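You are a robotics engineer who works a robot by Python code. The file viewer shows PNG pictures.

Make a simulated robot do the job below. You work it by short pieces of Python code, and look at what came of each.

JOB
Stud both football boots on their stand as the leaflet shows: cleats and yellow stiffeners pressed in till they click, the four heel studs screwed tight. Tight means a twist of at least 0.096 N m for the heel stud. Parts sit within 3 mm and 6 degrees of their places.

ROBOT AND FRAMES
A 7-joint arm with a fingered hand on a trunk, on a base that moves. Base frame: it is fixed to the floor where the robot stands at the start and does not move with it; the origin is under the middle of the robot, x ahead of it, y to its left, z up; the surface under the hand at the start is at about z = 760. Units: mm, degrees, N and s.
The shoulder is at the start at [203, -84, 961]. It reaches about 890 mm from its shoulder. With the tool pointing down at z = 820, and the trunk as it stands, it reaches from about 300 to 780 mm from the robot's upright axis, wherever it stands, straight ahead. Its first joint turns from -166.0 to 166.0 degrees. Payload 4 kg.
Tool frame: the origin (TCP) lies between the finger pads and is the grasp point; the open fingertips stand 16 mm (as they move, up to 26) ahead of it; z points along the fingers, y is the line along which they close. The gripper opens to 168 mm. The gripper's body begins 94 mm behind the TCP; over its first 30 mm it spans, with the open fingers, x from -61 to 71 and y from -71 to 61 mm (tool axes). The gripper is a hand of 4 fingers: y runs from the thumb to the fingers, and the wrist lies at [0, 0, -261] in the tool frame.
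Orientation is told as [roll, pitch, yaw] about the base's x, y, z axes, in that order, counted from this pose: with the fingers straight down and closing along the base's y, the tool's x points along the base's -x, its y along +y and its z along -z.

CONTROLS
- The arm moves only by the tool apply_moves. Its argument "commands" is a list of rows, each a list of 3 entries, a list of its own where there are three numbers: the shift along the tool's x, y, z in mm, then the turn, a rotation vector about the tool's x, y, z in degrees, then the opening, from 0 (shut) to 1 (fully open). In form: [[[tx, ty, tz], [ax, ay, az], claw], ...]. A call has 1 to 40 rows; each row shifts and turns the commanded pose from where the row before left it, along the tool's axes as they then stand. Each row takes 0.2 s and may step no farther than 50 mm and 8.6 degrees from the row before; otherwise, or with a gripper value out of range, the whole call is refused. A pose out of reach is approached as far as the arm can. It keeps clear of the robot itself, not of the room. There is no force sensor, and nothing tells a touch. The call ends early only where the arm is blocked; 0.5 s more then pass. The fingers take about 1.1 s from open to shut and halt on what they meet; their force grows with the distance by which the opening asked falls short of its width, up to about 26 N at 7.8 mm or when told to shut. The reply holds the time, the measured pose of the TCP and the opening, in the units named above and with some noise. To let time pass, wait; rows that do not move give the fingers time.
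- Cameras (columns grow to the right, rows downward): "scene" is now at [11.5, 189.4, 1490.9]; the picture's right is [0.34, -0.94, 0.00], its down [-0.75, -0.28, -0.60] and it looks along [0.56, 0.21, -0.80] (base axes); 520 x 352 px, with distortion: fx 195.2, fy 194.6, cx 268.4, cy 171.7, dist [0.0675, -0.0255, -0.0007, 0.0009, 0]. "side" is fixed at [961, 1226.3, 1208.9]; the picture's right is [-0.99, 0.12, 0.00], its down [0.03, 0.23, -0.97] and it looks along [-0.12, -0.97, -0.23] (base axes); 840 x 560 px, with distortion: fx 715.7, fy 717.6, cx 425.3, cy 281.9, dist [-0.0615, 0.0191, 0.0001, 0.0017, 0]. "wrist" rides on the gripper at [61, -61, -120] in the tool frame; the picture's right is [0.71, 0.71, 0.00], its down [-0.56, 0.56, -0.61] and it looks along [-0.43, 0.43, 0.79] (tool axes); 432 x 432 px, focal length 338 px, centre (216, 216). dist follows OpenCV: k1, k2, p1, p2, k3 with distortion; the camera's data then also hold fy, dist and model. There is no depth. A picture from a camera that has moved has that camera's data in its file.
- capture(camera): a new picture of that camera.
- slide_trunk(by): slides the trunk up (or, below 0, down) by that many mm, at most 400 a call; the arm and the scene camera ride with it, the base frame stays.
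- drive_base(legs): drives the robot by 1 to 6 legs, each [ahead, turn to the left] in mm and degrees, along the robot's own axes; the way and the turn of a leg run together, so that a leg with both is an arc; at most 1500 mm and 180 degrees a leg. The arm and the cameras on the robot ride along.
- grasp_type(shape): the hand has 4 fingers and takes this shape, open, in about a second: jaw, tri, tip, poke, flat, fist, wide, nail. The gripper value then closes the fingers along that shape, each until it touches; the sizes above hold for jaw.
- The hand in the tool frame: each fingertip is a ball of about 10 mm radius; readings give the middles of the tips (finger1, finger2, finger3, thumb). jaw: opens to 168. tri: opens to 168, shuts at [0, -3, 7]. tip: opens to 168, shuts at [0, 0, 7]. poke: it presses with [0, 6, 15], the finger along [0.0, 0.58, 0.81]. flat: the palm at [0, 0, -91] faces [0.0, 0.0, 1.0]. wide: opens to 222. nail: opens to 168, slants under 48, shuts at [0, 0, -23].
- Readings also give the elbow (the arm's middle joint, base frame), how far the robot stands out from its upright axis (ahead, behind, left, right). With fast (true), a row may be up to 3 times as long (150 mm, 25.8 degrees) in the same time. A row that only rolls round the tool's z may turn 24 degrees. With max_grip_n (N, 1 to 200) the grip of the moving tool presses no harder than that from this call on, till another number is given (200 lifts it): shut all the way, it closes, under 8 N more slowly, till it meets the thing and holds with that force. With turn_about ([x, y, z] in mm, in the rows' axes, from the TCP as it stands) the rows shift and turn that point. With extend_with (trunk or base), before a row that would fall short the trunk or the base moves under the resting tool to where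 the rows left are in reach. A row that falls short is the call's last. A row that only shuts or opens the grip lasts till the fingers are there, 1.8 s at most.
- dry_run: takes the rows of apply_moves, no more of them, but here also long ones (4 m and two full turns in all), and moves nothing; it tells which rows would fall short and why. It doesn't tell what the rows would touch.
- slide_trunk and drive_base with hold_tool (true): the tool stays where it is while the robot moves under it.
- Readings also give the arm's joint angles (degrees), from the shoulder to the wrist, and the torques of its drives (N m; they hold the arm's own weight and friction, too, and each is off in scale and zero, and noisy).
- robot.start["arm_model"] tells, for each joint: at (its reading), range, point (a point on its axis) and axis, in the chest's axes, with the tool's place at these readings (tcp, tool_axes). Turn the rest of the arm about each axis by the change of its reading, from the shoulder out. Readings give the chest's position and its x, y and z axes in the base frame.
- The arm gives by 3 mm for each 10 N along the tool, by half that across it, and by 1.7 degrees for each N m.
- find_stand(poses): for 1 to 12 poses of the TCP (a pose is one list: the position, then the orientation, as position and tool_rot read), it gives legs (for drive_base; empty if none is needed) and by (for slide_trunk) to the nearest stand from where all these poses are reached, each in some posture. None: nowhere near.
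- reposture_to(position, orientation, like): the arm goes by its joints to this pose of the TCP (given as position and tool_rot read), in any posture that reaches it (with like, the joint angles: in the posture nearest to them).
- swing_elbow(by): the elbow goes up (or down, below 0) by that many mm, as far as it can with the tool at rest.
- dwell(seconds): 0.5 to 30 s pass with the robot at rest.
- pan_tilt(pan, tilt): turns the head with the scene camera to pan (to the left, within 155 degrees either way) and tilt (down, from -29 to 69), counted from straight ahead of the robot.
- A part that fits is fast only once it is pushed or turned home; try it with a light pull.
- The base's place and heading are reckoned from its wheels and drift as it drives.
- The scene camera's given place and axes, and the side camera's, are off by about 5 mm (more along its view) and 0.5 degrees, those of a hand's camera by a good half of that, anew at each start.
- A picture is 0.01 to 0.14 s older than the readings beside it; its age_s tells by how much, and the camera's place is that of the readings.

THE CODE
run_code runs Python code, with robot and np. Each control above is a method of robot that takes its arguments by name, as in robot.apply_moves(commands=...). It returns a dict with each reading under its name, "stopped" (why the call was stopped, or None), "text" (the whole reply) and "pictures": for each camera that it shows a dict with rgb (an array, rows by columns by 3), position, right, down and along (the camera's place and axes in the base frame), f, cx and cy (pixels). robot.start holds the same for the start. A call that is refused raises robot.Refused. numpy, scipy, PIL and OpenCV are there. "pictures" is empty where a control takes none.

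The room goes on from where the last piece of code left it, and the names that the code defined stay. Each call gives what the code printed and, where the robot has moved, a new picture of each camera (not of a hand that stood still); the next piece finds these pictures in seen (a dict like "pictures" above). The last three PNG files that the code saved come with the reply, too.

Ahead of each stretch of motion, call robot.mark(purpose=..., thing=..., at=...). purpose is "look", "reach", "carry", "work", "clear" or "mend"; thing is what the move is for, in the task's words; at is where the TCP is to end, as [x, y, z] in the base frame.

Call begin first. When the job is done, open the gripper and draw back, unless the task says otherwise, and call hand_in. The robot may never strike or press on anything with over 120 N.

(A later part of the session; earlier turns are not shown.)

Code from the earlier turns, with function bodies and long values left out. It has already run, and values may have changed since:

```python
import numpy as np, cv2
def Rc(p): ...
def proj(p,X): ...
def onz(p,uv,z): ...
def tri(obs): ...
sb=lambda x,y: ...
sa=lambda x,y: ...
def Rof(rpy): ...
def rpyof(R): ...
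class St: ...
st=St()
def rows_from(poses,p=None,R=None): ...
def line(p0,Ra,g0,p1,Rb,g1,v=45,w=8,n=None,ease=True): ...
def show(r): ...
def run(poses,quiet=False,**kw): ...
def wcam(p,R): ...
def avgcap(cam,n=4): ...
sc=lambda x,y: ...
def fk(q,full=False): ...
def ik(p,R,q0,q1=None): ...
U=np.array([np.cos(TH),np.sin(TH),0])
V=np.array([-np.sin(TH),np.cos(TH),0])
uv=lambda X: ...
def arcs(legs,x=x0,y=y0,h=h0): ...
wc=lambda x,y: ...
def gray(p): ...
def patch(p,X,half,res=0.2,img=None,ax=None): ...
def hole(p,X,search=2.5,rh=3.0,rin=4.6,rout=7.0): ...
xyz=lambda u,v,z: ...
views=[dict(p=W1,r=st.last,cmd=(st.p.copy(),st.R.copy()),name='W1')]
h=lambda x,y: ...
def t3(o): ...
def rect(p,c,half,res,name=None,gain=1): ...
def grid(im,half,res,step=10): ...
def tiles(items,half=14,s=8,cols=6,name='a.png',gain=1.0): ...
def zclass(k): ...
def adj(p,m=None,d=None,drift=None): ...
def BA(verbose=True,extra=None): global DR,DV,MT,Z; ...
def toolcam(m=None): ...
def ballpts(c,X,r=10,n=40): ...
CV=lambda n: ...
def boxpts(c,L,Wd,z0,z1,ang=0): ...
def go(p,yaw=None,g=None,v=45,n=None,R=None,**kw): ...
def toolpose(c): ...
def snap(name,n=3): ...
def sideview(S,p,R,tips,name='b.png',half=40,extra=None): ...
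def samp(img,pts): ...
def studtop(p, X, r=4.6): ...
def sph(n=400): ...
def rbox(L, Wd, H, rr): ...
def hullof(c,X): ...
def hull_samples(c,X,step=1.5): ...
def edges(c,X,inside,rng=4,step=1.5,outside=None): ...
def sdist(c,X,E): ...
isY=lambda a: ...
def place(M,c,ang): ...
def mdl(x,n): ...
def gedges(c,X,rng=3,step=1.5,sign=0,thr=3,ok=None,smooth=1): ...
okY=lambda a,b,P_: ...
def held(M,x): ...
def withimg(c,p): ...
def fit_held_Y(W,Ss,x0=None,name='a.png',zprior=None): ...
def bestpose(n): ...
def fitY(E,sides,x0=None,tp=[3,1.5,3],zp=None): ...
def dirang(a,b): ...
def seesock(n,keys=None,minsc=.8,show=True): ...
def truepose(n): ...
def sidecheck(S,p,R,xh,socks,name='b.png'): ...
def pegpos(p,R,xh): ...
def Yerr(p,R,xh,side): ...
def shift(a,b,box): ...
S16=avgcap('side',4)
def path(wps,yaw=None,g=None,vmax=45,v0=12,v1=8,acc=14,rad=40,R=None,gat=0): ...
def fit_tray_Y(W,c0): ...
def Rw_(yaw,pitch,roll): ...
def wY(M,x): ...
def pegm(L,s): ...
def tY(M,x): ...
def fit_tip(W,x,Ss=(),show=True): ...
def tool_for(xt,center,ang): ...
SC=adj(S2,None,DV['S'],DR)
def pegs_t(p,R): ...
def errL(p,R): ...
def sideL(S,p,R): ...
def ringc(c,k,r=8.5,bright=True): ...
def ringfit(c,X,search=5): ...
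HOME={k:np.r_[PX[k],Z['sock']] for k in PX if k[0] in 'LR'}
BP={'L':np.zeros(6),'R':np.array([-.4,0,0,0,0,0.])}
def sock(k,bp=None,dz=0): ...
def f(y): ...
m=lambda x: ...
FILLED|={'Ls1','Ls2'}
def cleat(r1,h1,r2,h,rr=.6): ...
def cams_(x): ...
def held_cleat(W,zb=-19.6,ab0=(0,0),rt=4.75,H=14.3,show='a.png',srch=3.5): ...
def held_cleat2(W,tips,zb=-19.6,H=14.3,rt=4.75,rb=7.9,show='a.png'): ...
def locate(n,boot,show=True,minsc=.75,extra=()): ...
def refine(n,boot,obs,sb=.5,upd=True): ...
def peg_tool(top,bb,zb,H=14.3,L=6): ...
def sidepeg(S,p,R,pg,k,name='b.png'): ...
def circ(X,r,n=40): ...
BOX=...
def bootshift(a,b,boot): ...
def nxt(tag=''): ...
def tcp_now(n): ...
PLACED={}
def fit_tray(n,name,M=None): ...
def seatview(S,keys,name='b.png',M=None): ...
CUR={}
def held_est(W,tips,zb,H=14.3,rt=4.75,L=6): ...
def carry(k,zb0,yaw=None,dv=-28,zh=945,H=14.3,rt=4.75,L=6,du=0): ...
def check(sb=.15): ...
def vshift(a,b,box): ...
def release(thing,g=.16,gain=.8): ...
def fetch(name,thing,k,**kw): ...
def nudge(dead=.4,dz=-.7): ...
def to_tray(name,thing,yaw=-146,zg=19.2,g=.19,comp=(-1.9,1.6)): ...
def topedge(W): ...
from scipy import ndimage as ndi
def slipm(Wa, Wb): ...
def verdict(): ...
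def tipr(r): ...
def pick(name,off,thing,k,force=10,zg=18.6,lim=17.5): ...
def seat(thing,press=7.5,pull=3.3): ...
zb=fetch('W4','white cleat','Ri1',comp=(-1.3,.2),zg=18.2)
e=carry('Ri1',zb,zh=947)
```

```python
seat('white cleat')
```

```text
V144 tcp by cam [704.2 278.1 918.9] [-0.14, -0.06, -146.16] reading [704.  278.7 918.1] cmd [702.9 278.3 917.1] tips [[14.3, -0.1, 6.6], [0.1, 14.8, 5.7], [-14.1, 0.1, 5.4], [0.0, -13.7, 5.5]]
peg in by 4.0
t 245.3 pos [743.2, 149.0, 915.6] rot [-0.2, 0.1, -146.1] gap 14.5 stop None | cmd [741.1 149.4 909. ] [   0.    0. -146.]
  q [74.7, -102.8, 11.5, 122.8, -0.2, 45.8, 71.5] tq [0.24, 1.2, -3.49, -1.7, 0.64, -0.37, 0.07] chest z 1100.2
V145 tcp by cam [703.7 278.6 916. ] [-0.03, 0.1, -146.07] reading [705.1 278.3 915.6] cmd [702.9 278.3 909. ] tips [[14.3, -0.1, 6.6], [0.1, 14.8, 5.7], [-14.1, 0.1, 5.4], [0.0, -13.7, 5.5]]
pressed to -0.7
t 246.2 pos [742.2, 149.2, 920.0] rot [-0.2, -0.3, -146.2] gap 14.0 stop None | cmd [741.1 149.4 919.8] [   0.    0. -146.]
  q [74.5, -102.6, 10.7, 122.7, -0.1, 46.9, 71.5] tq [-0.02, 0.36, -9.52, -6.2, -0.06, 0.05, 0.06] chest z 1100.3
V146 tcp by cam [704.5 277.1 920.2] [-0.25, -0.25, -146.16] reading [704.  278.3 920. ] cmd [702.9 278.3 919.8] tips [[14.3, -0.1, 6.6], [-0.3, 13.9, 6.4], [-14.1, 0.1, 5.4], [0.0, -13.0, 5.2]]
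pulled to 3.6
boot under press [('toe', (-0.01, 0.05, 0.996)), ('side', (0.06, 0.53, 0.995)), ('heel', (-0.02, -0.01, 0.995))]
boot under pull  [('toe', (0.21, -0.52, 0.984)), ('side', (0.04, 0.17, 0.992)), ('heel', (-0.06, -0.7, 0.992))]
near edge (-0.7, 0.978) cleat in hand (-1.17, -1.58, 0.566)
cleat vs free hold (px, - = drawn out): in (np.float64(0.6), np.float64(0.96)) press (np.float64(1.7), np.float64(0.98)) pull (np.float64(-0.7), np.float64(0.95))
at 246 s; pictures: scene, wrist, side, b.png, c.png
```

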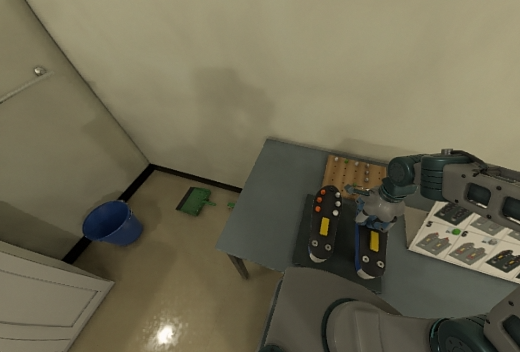

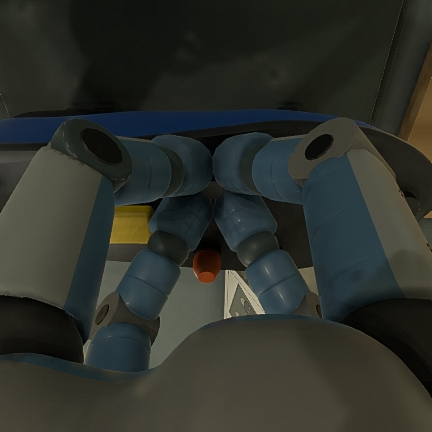

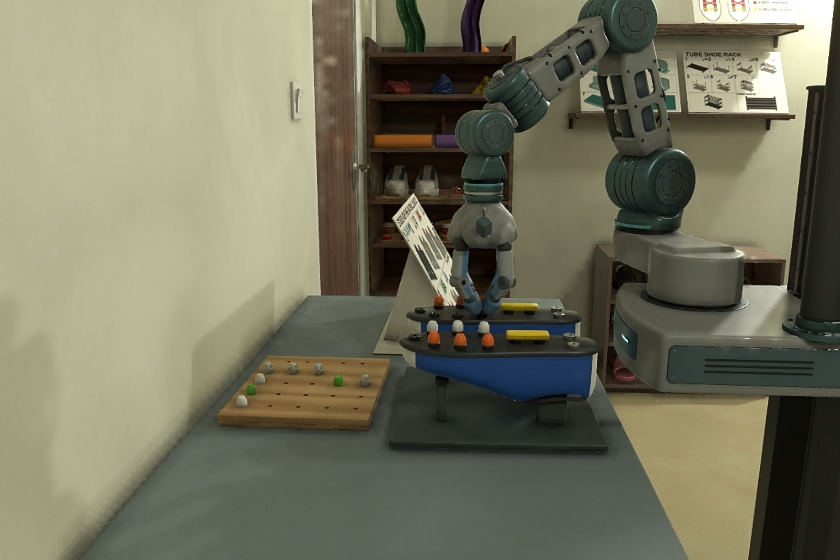

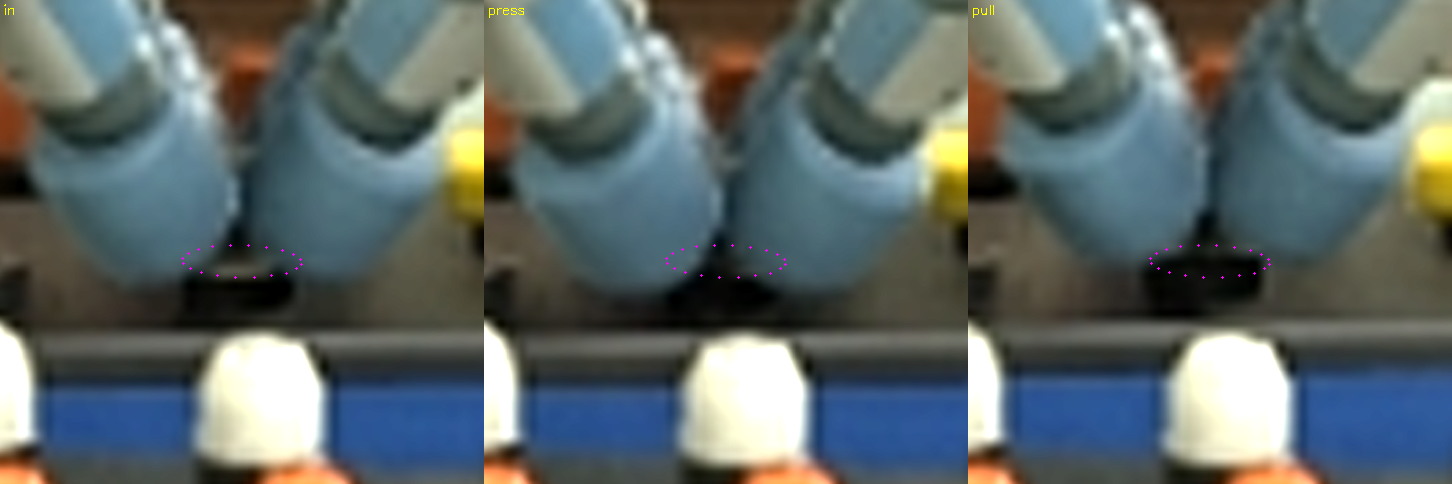

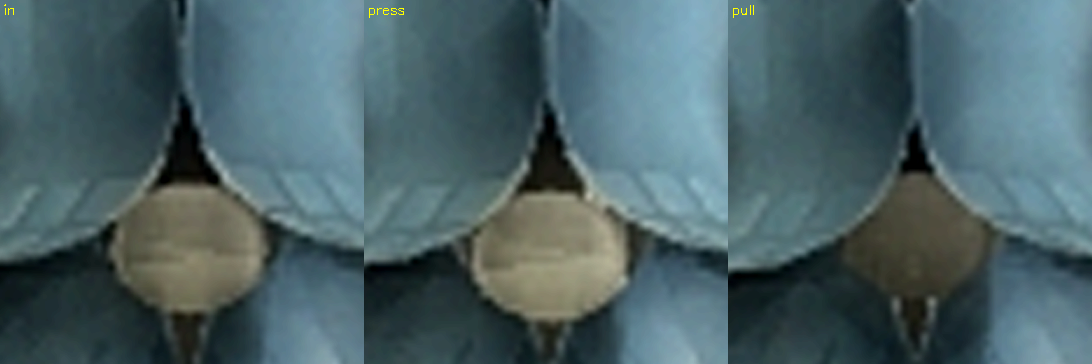

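```python
S=avgcap('side',4);a=S['rgb'].astype(float).sum(2)
for y in (320,340,380,420,460,500,540):
    x0=int(307+(82-307)*(y-295)/(560-295));seg=a[y,x0-12:x0+13];g=np.abs(np.diff(ndi.gaussian_filter1d(seg,.8)));x=x0-12+g.argmax()+.5
    print(y,x,uv(onz(SC,np.array([x,y]),760)))
from PIL import Image
Image.fromarray(np.clip(S['rgb'][280:460,170:400]*1.3,0,255).astype(np.uint8)).resize((1150,900),Image.BICUBIC).save('a.png')
```

```text
320 285.5 [1131.7 -142.1  760. ]
340 267.5 [1133.     4.7  760. ]
380 232.5 [1133.3  232.3  760. ]
420 197.5 [1133.7  401.   760. ]
460 160.5 [1136.8  531.3  760. ]
500 123.5 [1139.4  635.   760. ]
540 86.5 [1141.5  719.7  760. ]
at 246 s; pictures: a.png
```

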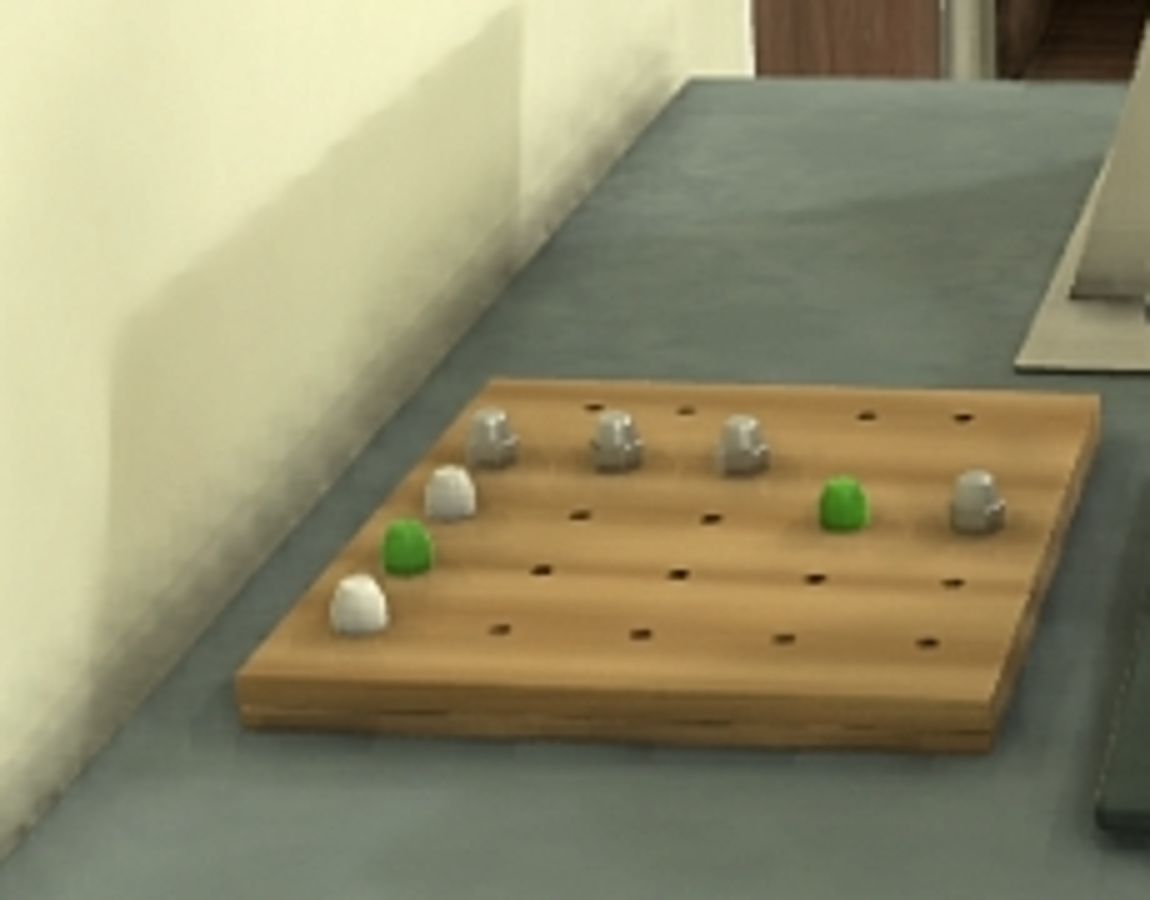

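```python
release('white cleat'); zb=fetch('W6','white cleat','Ri2',comp=(-2.0,.8),zg=18.9)
```

```text
socket off home [ 0.5 -3. ]
t 251.7 pos [1101.0, 86.5, 795.0] rot [-0.1, -0.3, -146.1] gap 32.5 stop None | cmd [1100.6   88.1  795.6] [   0.    0. -146.]
  q [22.8, -30.6, 74.6, 38.7, 0.0, 67.0, 51.1] tq [0.63, 0.14, -18.74, -6.37, -0.01, -0.06, 0.0] chest z 1101.4
V147 tcp by cam [1068.8  280.6  795.7] [-0.06, -0.22, -146.15] reading [1068.3  280.1  795. ] cmd [1067.6  281.6  795.6] tips [[24.4, -0.4, 6.1], [-0.2, 25.2, 6.9], [-24.8, -0.5, 6.9], [-0.4, -25.7, 5.7]]
part - tcp [  1.1   0.4 -18.7]
seen part - tcp [  0.1  -0.2 -18.7] 119
L [('toe', (-0.02, -0.04, 0.957)), ('side', (-0.13, -0.25, 0.993)), ('heel', (0.32, -0.12, 0.992))]
R [('toe', (-1.27, -0.78, 0.942)), ('side', None), ('heel', (-1.1, 1.51, 0.834))]
V148 tcp by cam [1068.6  280.7  796.3] [-0.19, -0.19, -146.05] reading [1068.9  281.5  797.2] cmd [1067.6  281.6  795.6] tips [[13.9, 0.6, 5.1], [0.1, 13.7, 6.3], [-13.8, 0.6, 7.1], [0.0, -12.7, 7.1]]
V149 tcp by cam [1069.6  281.   799.9] [-0.16, -0.21, -146.11] reading [1068.6  280.1  799.2] cmd [1067.6  281.6  799.6] tips [[13.9, 0.6, 5.1], [0.1, 13.7, 6.3], [-13.8, 0.6, 7.1], [-0.1, -12.8, 6.9]]
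zb -19.36 slip px (-0.1, -0.38, 0.981) (np.float64(-0.3), np.float64(0.97))
at 255 s; pictures: scene, wrist, side, a.png, b.png, c.png
```

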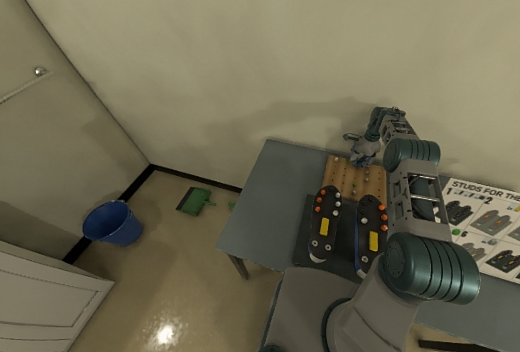

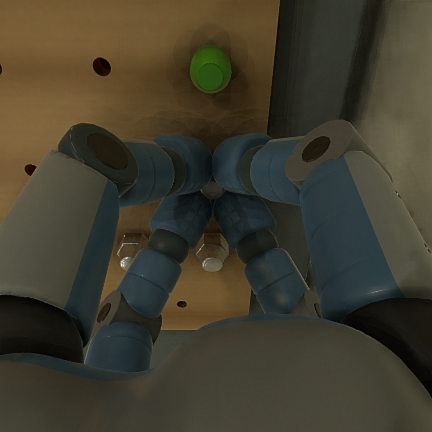

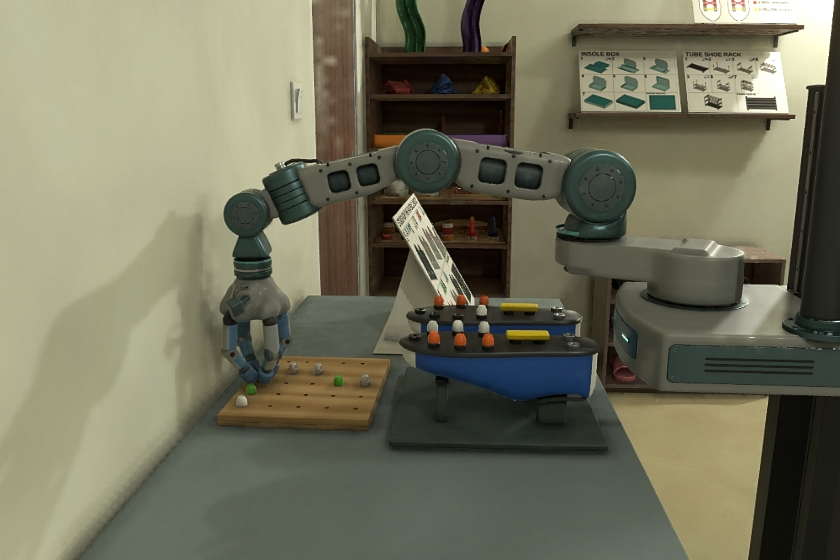

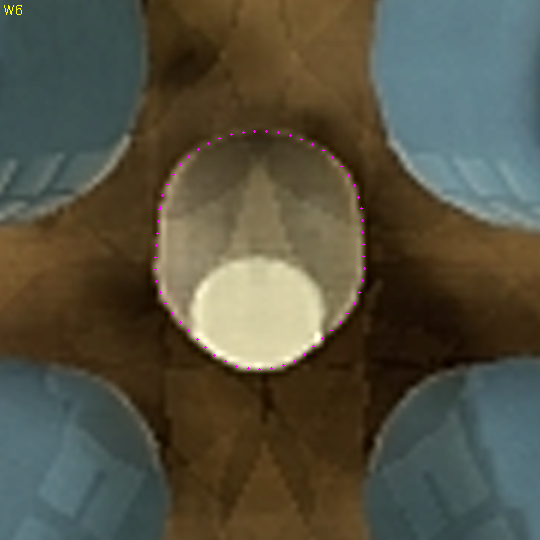

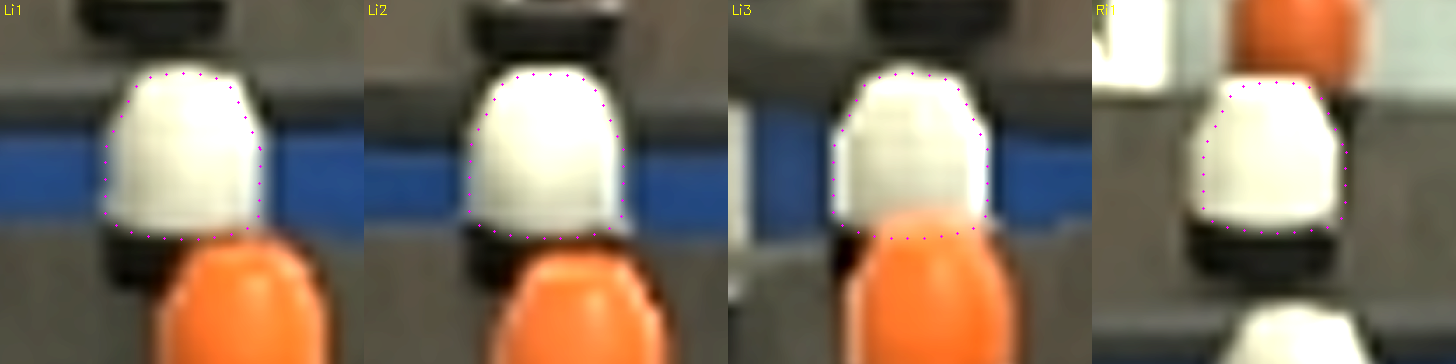

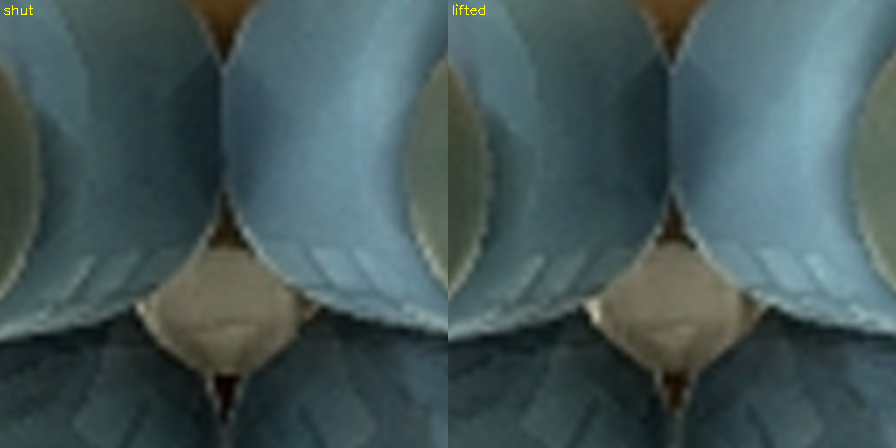

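```python
S=avgcap('side',6)
a=np.vstack([np.clip(s['rgb'][290:345,395:600]*1.6,0,255) for s in (S16,S)]).astype(np.uint8)
Image.fromarray(a).resize((205*7,110*7),Image.BICUBIC).save('a.png');print(BOX,BP)
for bx in ((498,298,545,314),(548,304,572,322),(565,305,588,335),(400,302,428,330)): print(bx,shift(S16,S,bx))
```

```text
{'L': (('toe', (398, 330, 430, 368)), ('side', (430, 362, 500, 400)), ('heel', (580, 340, 602, 402))), 'R': (('toe', (405, 310, 430, 328)), ('side', (430, 321, 500, 329)), ('heel', (565, 312, 586, 333)))} {'L': array([-0.1, -0.3,  0. , -0.1,  0. ,  0. ]), 'R': array([ 0. , -1. ,  0. , -0.4,  0. ,  0. ])}
(498, 298, 545, 314) (-0.32, -0.26, 0.989)
(548, 304, 572, 322) (-0.53, -0.1, 0.905)
(565, 305, 588, 335) (-0.87, 0.89, 0.796)
(400, 302, 428, 330) (-0.84, -0.63, 0.965)
at 255 s; pictures: a.png
```

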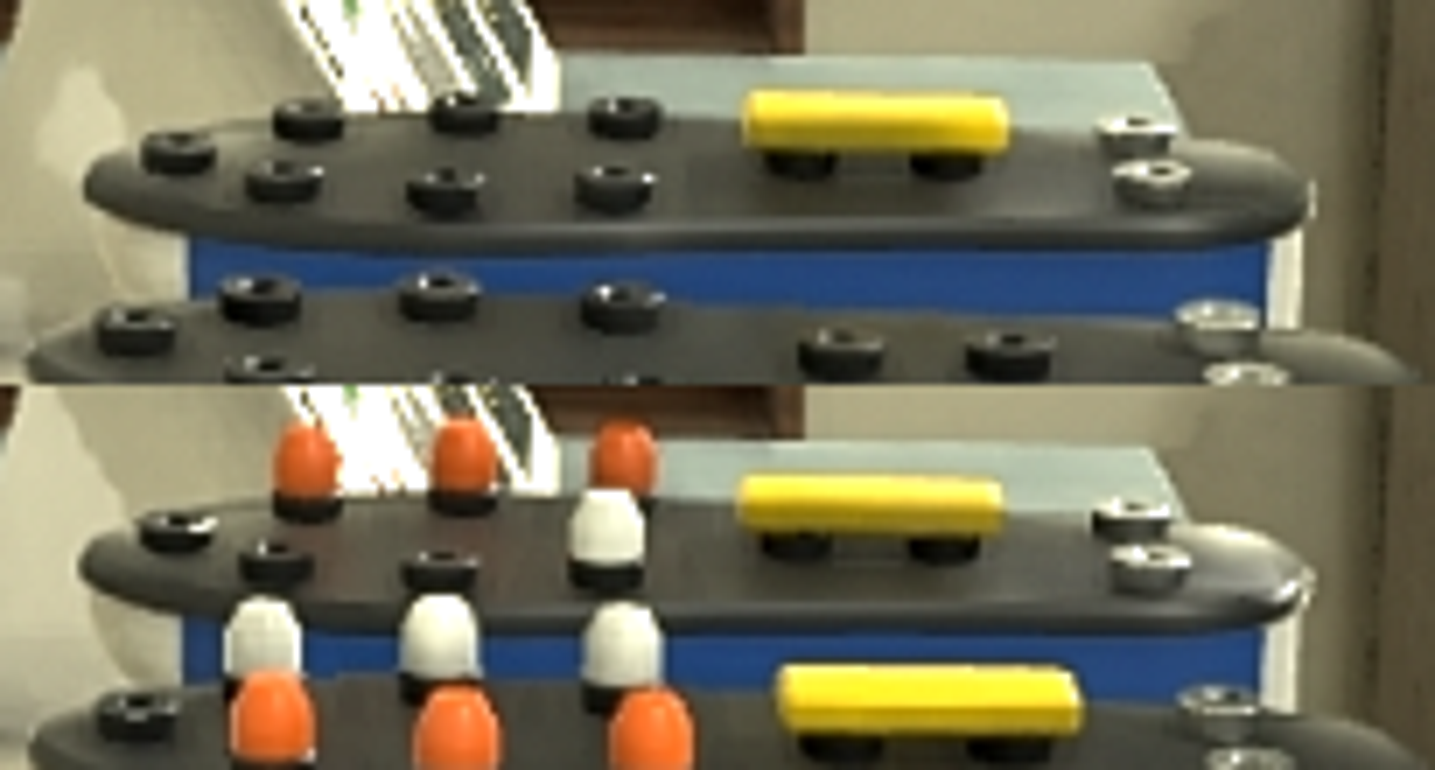

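```python
BP['R']=np.array([.4,-1.9,0,-.75,0,0])
BOX['R']=(('toe',(400,302,428,330)),('stiff',(498,298,545,314)),('heel',(548,304,572,322)))
e=carry('Ri2',zb,zh=946)
print(e)
```

```text
t 257.8 pos [778.0, 116.9, 946.4] rot [-0.1, -0.2, -146.1] gap 7.7 stop None | cmd [776.2 118.5 946. ] [   0.    0. -146.]
  q [75.6, -96.9, 13.0, 112.8, -0.1, 54.3, 64.7] tq [-0.26, 0.74, -9.77, -6.44, -0.15, 0.1, 0.02] chest z 1097.0
V150 tcp by cam [745.3 252.7 944.9] [-0.2, -0.16, -146.11] reading [745.  252.8 946.4] cmd [742.9 254.1 946. ] tips [[12.4, -0.1, 5.8], [0.5, 14.3, 7.1], [-13.1, 0.8, 7.1], [0.4, -12.4, 5.6]]
   Ri2 0.87 [206.7  91.1] off [0.02, 0.15]
   Ri3 0.9 [281.   99.2] off [-0.2, 0.39]
 true tcp [745.2 252.8 945.7] boot [0.36, -1.97, 0.0, -0.67, 0.0, 0.0]
fingers [0.42, -0.92] top -0.18 1.28 base b 0.98
peg err [  2.  -29.3  22.6]
t 259.4 pos [783.1, 146.2, 927.6] rot [-0.1, -0.3, -146.1] gap 7.8 stop None | cmd [780.3 146.5 926.7] [   0.    0. -146.]
  q [72.6, -98.7, 15.6, 113.5, -0.1, 51.2, 69.5] tq [0.31, 0.26, -10.64, -5.97, -0.12, -0.02, 0.02] chest z 1097.0
V151 tcp by cam [745.5 282.4 926.5] [-0.18, -0.23, -146.24] reading [744.8 282.6 927.6] cmd [742.1 282.4 926.7] tips [[12.4, -0.1, 5.8], [0.7, 14.7, 5.3], [-13.1, 0.8, 7.1], [0.4, -12.4, 5.6]]
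 true tcp [745.2 282.4 927.1] boot [0.36, -1.97, 0.0, -0.67, 0.0, 0.0]
peg err [2.  0.3 4. ]
[ 2. -0.  4.]
at 259 s; pictures: scene, wrist, side, a.png, b.png
```

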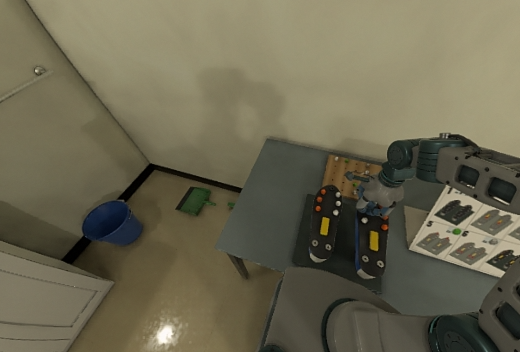

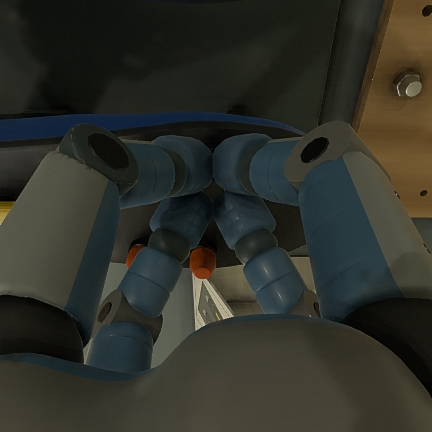

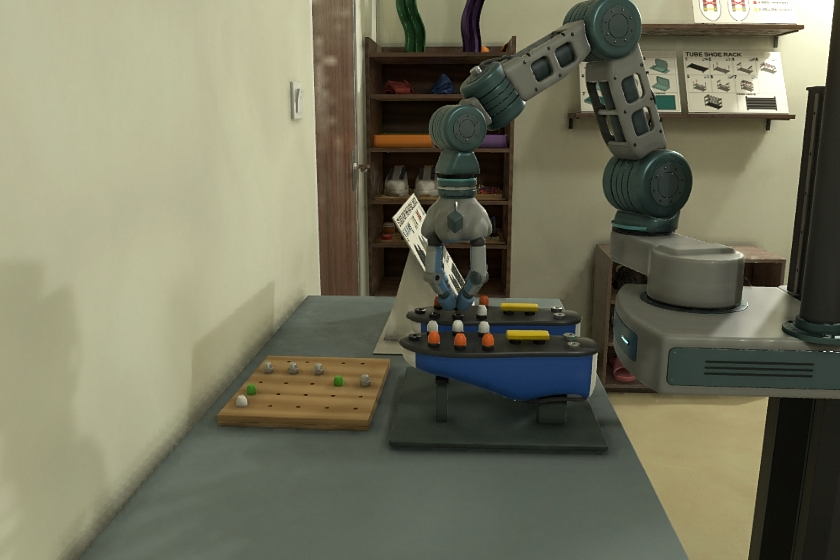

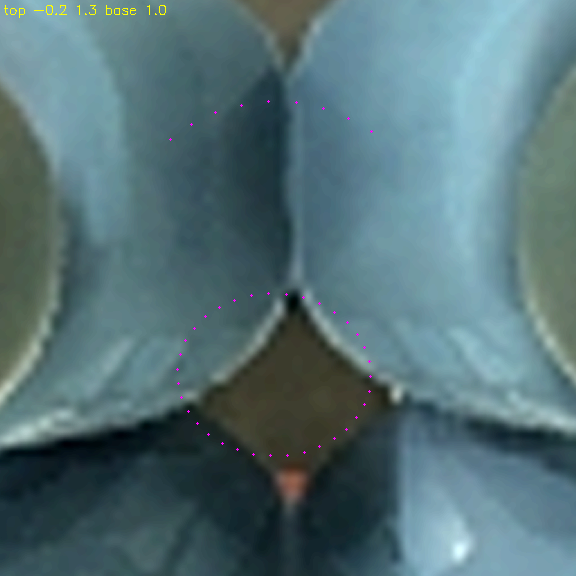

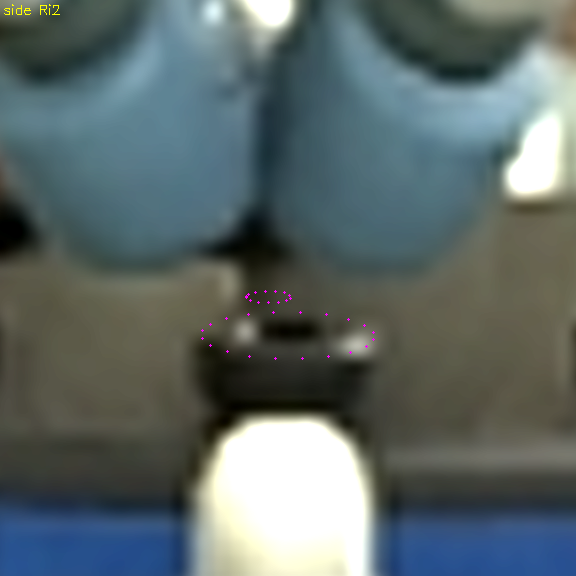

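```python
CUR['e']=2.2*U+.1*V+[0,0,4]
seat('white cleat')
```

```text
V152 tcp by cam [742.9 281.6 919.2] [-0.17, -0.16, -146.08] reading [742.1 281.4 920.2] cmd [740.2 282.3 917.7] tips [[12.4, -0.1, 5.8], [-0.4, 12.4, 6.7], [-13.1, 0.8, 7.1], [0.2, -13.4, 5.9]]
peg in by 3.4
t 262.0 pos [779.8, 147.4, 917.4] rot [-0.1, 0.0, -146.2] gap 10.0 stop None | cmd [778.5 146.7 909.6] [   0.    0. -146.]
  q [72.7, -98.9, 16.4, 114.7, -0.2, 49.0, 69.5] tq [0.18, 1.47, -4.53, -2.94, 0.56, -0.79, 0.07] chest z 1097.8
V153 tcp by cam [742.7 281.5 919.3] [0.03, -0.04, -146.13] reading [741.4 283.2 917.4] cmd [740.2 282.3 909.6] tips [[12.4, -0.1, 5.8], [-0.4, 12.4, 6.7], [-13.1, 0.8, 7.1], [0.2, -13.4, 5.9]]
pressed to 1.3
t 262.9 pos [779.8, 145.8, 919.6] rot [-0.3, -0.3, -146.2] gap 9.9 stop None | cmd [778.5 146.7 920.4] [   0.    0. -146.]
  q [72.6, -98.8, 16.0, 114.8, -0.1, 49.5, 69.6] tq [0.15, 0.18, -11.09, -5.89, 0.01, -0.08, -0.02] chest z 1097.8
V154 tcp by cam [742.1 282.  918.9] [-0.22, -0.24, -146.09] reading [741.7 281.6 919.6] cmd [740.2 282.3 920.4] tips [[13.5, -0.8, 4.4], [-0.4, 12.4, 6.7], [-13.0, 0.2, 5.8], [-0.3, -11.8, 6.5]]
pulled to 2.2
boot under press [('toe', (0.23, -0.02, 0.987)), ('stiff', (0.6, 0.13, 0.997)), ('heel', (0.21, 0.09, 0.989))]
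boot under pull  [('toe', (0.29, -0.34, 0.988)), ('stiff', (0.57, -0.02, 0.995)), ('heel', (0.28, -0.09, 0.98))]
near edge (0.2, 0.997) cleat in hand (-0.64, 1.71, 0.954)
cleat vs free hold (px, - = drawn out): in (np.float64(0.2), np.float64(0.8)) press (np.float64(-0.0), np.float64(0.5)) pull (np.float64(-0.0), np.float64(0.5))
at 263 s; pictures: scene, wrist, side, b.png, c.png
```

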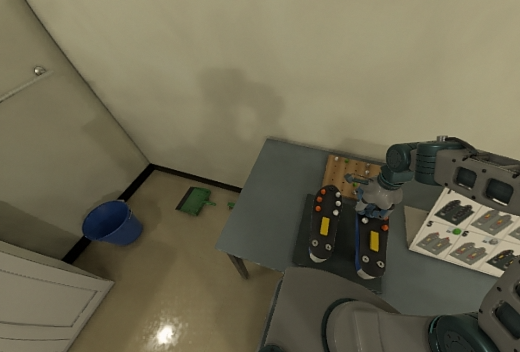

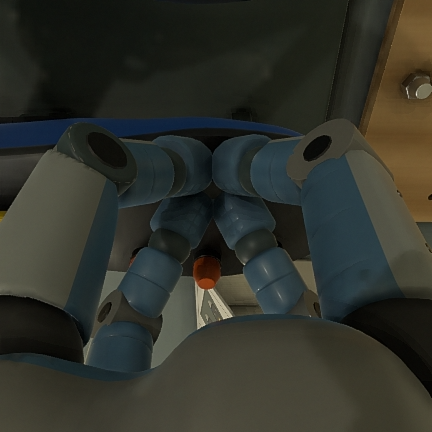

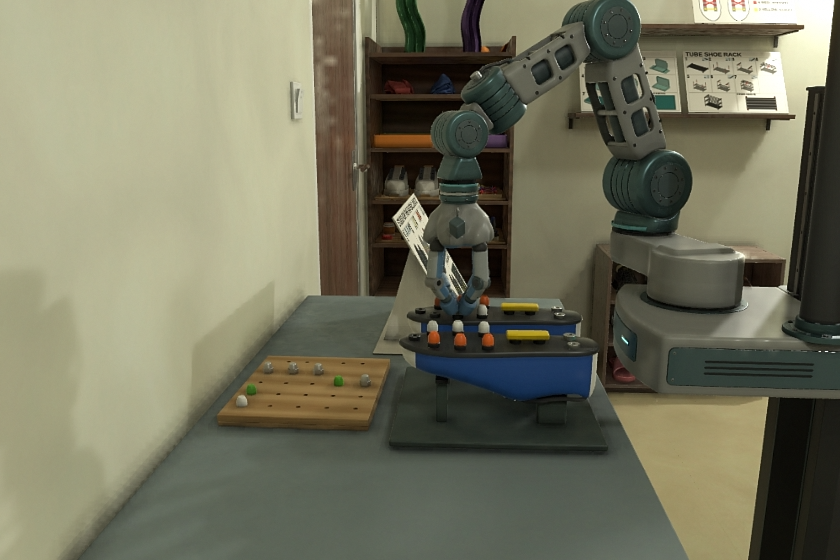

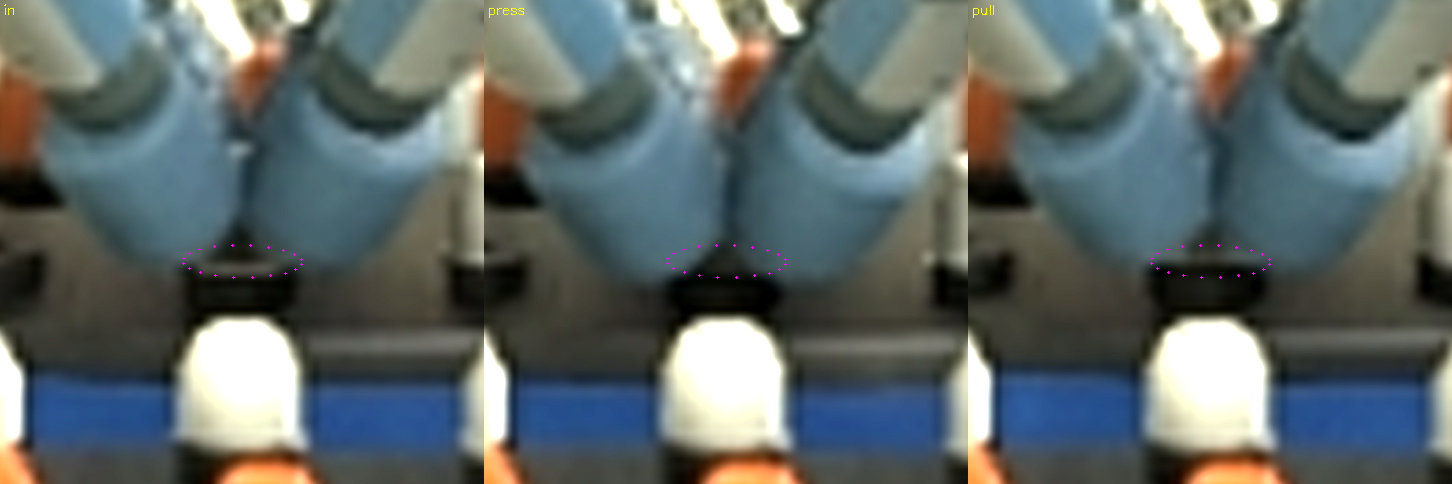

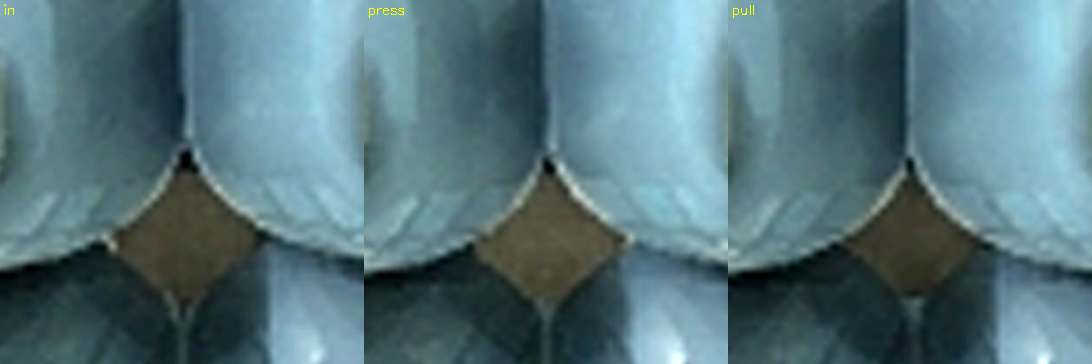

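```python
def morepull(d=2):
    r=run([(st.p+[0,0,d],st.R,0)],quiet=True);n=nxt();CUR['Wu']=snap(n,2);CUR['Su']=avgcap('side',3);p,R=tcp_now(n);print('pulled to',round(p[2]-CUR['zs'],1));verdict()
morepull(1.8)
```

```text
V155 tcp by cam [742.6 281.6 922.4] [-0.18, -0.27, -146.13] reading [742.  282.1 922.2] cmd [740.2 282.3 922.2] tips [[13.5, -0.8, 4.4], [-0.4, 12.4, 6.7], [-13.0, 0.2, 5.8], [-0.3, -11.8, 6.5]]
pulled to 5.2
boot under press [('toe', (0.23, -0.02, 0.987)), ('stiff', (0.6, 0.13, 0.997)), ('heel', (0.21, 0.09, 0.989))]
boot under pull  [('toe', (0.38, -1.55, 0.985)), ('stiff', (0.67, -0.24, 0.981)), ('heel', (0.11, -0.46, 0.966))]
near edge (0.05, 0.98) cleat in hand (-0.83, 1.82, 0.948)
cleat vs free hold (px, - = drawn out): in (np.float64(0.2), np.float64(0.8)) press (np.float64(-0.0), np.float64(0.5)) pull (np.float64(-0.0), np.float64(0.42))
at 264 s; pictures: scene, wrist, side, b.png, c.png
```

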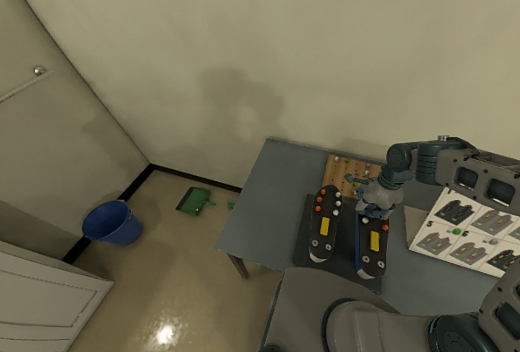

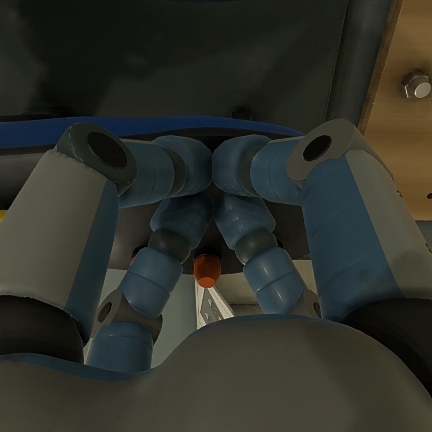

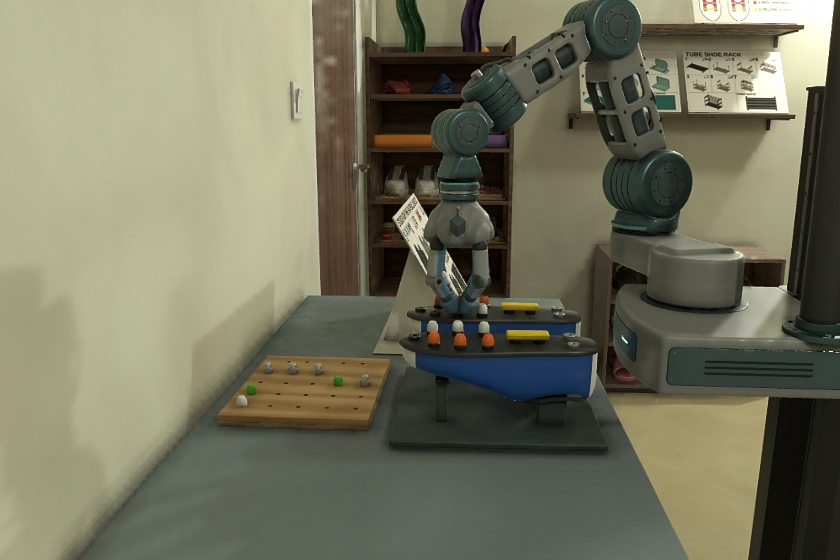

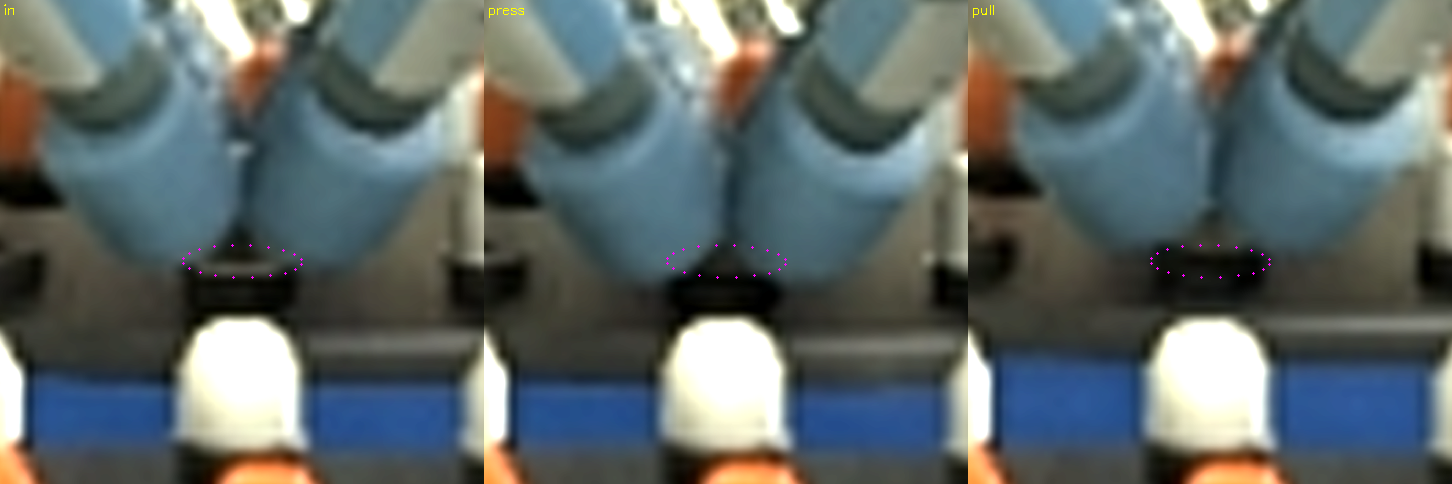

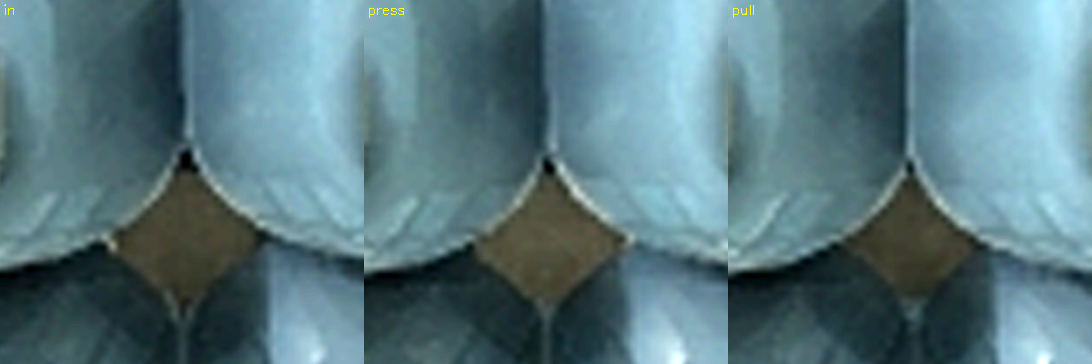

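```python
def release(thing,g=.16,gain=1.0,dz=(1.8,0,-1.2)):
    k,zs=CUR['k'],CUR['zs'];p,R=tcp_now(views[-1]['name']);d=(HOME[k]-(p+R@CUR['pg']))*[1,1,0];print('socket off home',uv(-d)[:2])
    L=np.linalg.norm(d);d=d*(min(max(L-.5,0),3)*gain/max(L,1e-6));p0=st.p+d
    robot.mark(purpose='work',thing=thing,at=[p0[0],p0[1],zs+dz[-1]])
    zz=[zs+z for z in dz]
    if np.linalg.norm(d)>1.2: zz=[st.p[2]-.3]+zz
    r=run([(np.r_[p0[:2],z],st.R,0) for z in zz],quiet=True)
    robot.mark(purpose='clear',thing=thing,at=(st.p+[0,0,22]).tolist())
    run([(st.p.copy(),st.R,g)],quiet=True);FILLED.add(k);PLACED[k]=thing
    BP[k[0]]*=.6
release('white cleat',gain=1.3); zb=fetch('W1','white cleat','Ri3',comp=(-2.0,.4),zg=18.9)
```

```text
socket off home [-0.2 -2.7]
t 269.1 pos [1119.5, 180.6, 795.7] rot [-0.2, -0.1, -146.1] gap 31.9 stop None | cmd [1119.1  181.9  795.6] [   0.    0. -146.]
  q [13.6, -29.0, 75.6, 35.9, -0.1, 68.8, 58.7] tq [0.49, -0.21, -18.81, -6.5, -0.04, -0.1, 0.07] chest z 1098.0
V156 tcp by cam [1070.6  376.3  795.9] [-0.24, -0.18, -146.05] reading [1069.8  376.   795.7] cmd [1069.2  377.2  795.6] tips [[25.4, -0.5, 7.0], [0.6, 24.9, 5.8], [-24.9, -0.4, 6.3], [0.6, -25.3, 6.8]]
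part - tcp [  1.    0.6 -19.1]
seen part - tcp [  0.7   0.3 -19.1] 119
L [('toe', (0.06, 0.01, 0.962)), ('side', (-0.11, -0.27, 0.992)), ('heel', (0.34, -0.12, 0.99))]
R [('toe', (-0.92, -0.1, 0.969)), ('stiff', (-0.52, -0.02, 0.994)), ('heel', (-0.78, -0.09, 0.886))]
V157 tcp by cam [1070.5  377.6  797. ] [-0.09, -0.18, -146.13] reading [1069.9  376.9  797.5] cmd [1069.2  377.2  795.6] tips [[15.6, 0.1, 8.1], [-0.3, 15.9, 6.2], [-14.6, -0.1, 7.7], [1.0, -14.8, 8.4]]
V158 tcp by cam [1069.3  375.6  798.9] [-0.11, -0.18, -146.19] reading [1070.3  376.8  799.4] cmd [1069.2  377.2  799.6] tips [[13.7, -1.2, 6.2], [0.3, 15.2, 5.8], [-14.3, -0.2, 5.7], [-0.3, -13.5, 5.9]]
zb -19.85 slip px (-1.12, 1.17, 0.851) (np.float64(1.7), np.float64(0.97))
at 271 s; pictures: scene, wrist, side, a.png, b.png, c.png
```

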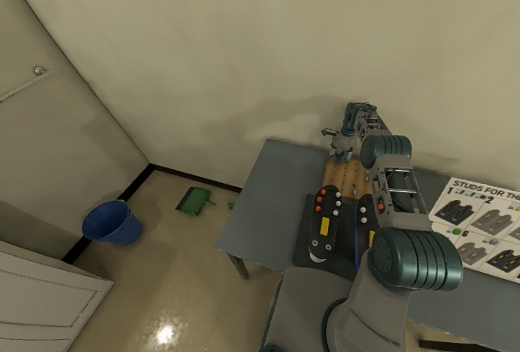

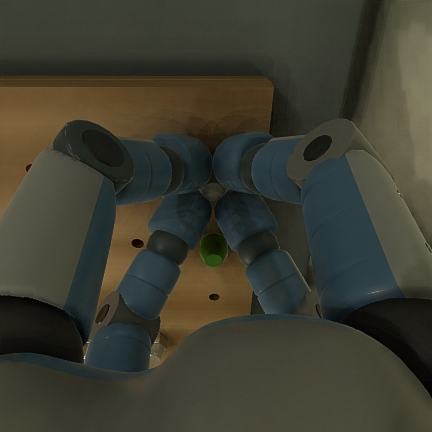

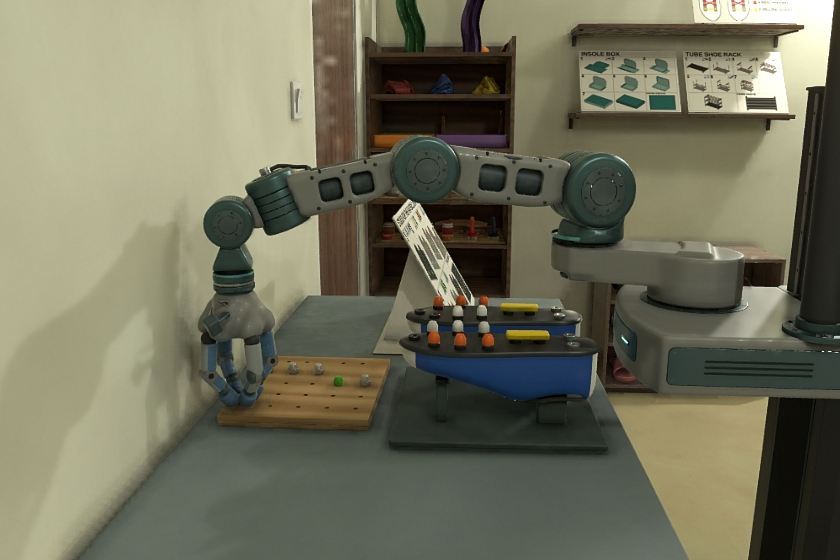

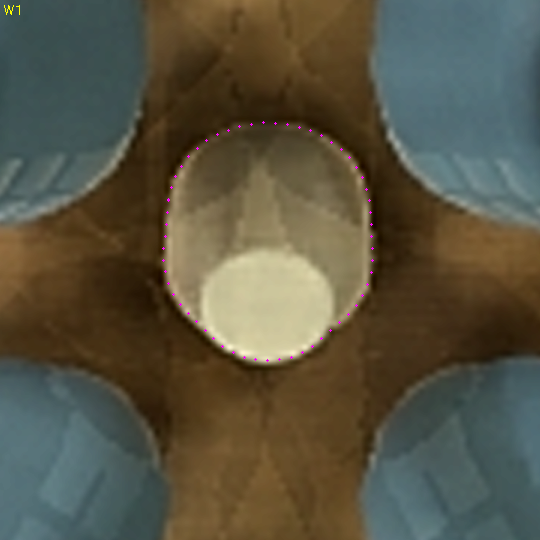

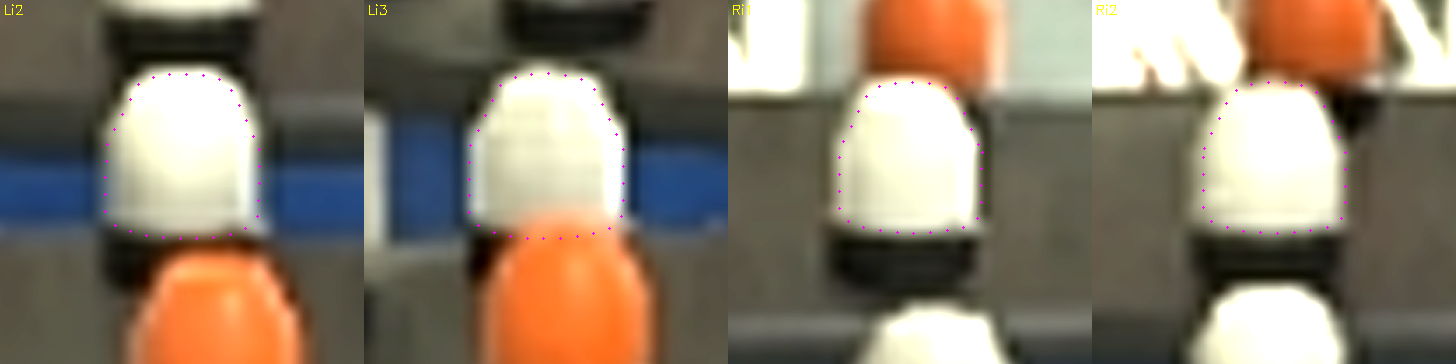

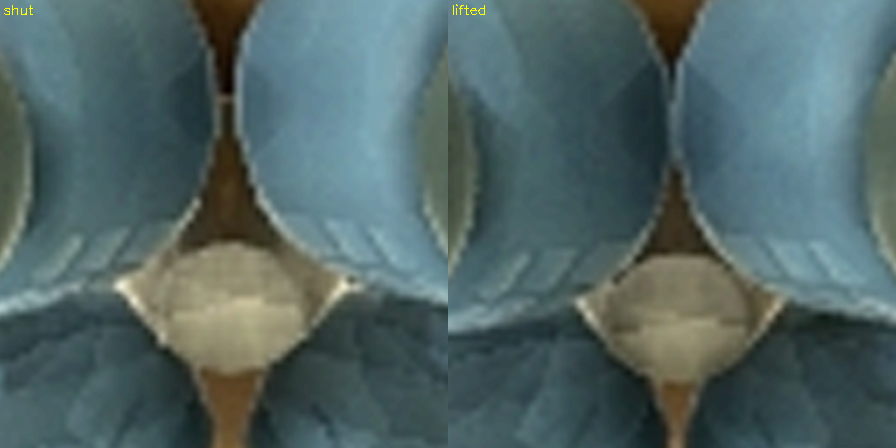

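```python
BP['R']=np.array([.6,-.4,0,-.15,0,0])
e=carry('Ri3',zb,zh=946)
print(e)
```

```text
t 274.0 pos [816.1, 110.2, 945.1] rot [-0.1, 0.0, -146.1] gap 10.3 stop None | cmd [812.2 109.6 946. ] [   0.    0. -146.]
  q [73.0, -92.7, 18.5, 105.2, 0.0, 56.3, 63.0] tq [-0.05, 0.57, -10.95, -6.61, -0.1, 0.08, 0.03] chest z 1098.1
V159 tcp by cam [780.7 254.6 945. ] [-0.05, -0.1, -146.06] reading [783.7 253.  945.1] cmd [780.  251.7 946. ] tips [[13.7, -1.2, 6.2], [0.3, 15.2, 5.8], [-14.3, -0.2, 5.7], [0.0, -14.1, 7.6]]
   Ri3 0.92 [204.8  94.9] off [-2.54, 2.6]
 true tcp [782.8 253.  945.1] boot [0.32, 0.18, 0.0, 0.08, 0.0, -0.02]
fingers [0.18, -0.6] top 0.68 -0.25 base b 1.25
peg err [  3.4 -28.   21.9]
t 275.3 pos [816.7, 137.1, 926.2] rot [-0.1, -0.1, -146.1] gap 10.3 stop None | cmd [815.2 137.7 927.1] [   0.    0. -146.]
  q [70.9, -94.6, 20.4, 106.7, -0.1, 53.2, 67.1] tq [-0.05, 0.92, -11.18, -6.5, -0.1, -0.03, 0.0] chest z 1098.1
V160 tcp by cam [779.  278.8 927.4] [-0.11, -0.16, -146.07] reading [779.5 279.6 926.2] cmd [777.9 279.9 927.1] tips [[13.7, -1.2, 6.2], [0.3, 15.2, 5.8], [-14.3, -0.2, 5.7], [0.0, -14.1, 7.6]]
 true tcp [779.3 279.2 926.8] boot [0.32, 0.18, 0.0, 0.08, 0.0, -0.02]
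peg err [-0.1 -1.8  3.6]
[-0.4 -1.7  3.6]
at 275 s; pictures: scene, wrist, side, a.png, b.png
```

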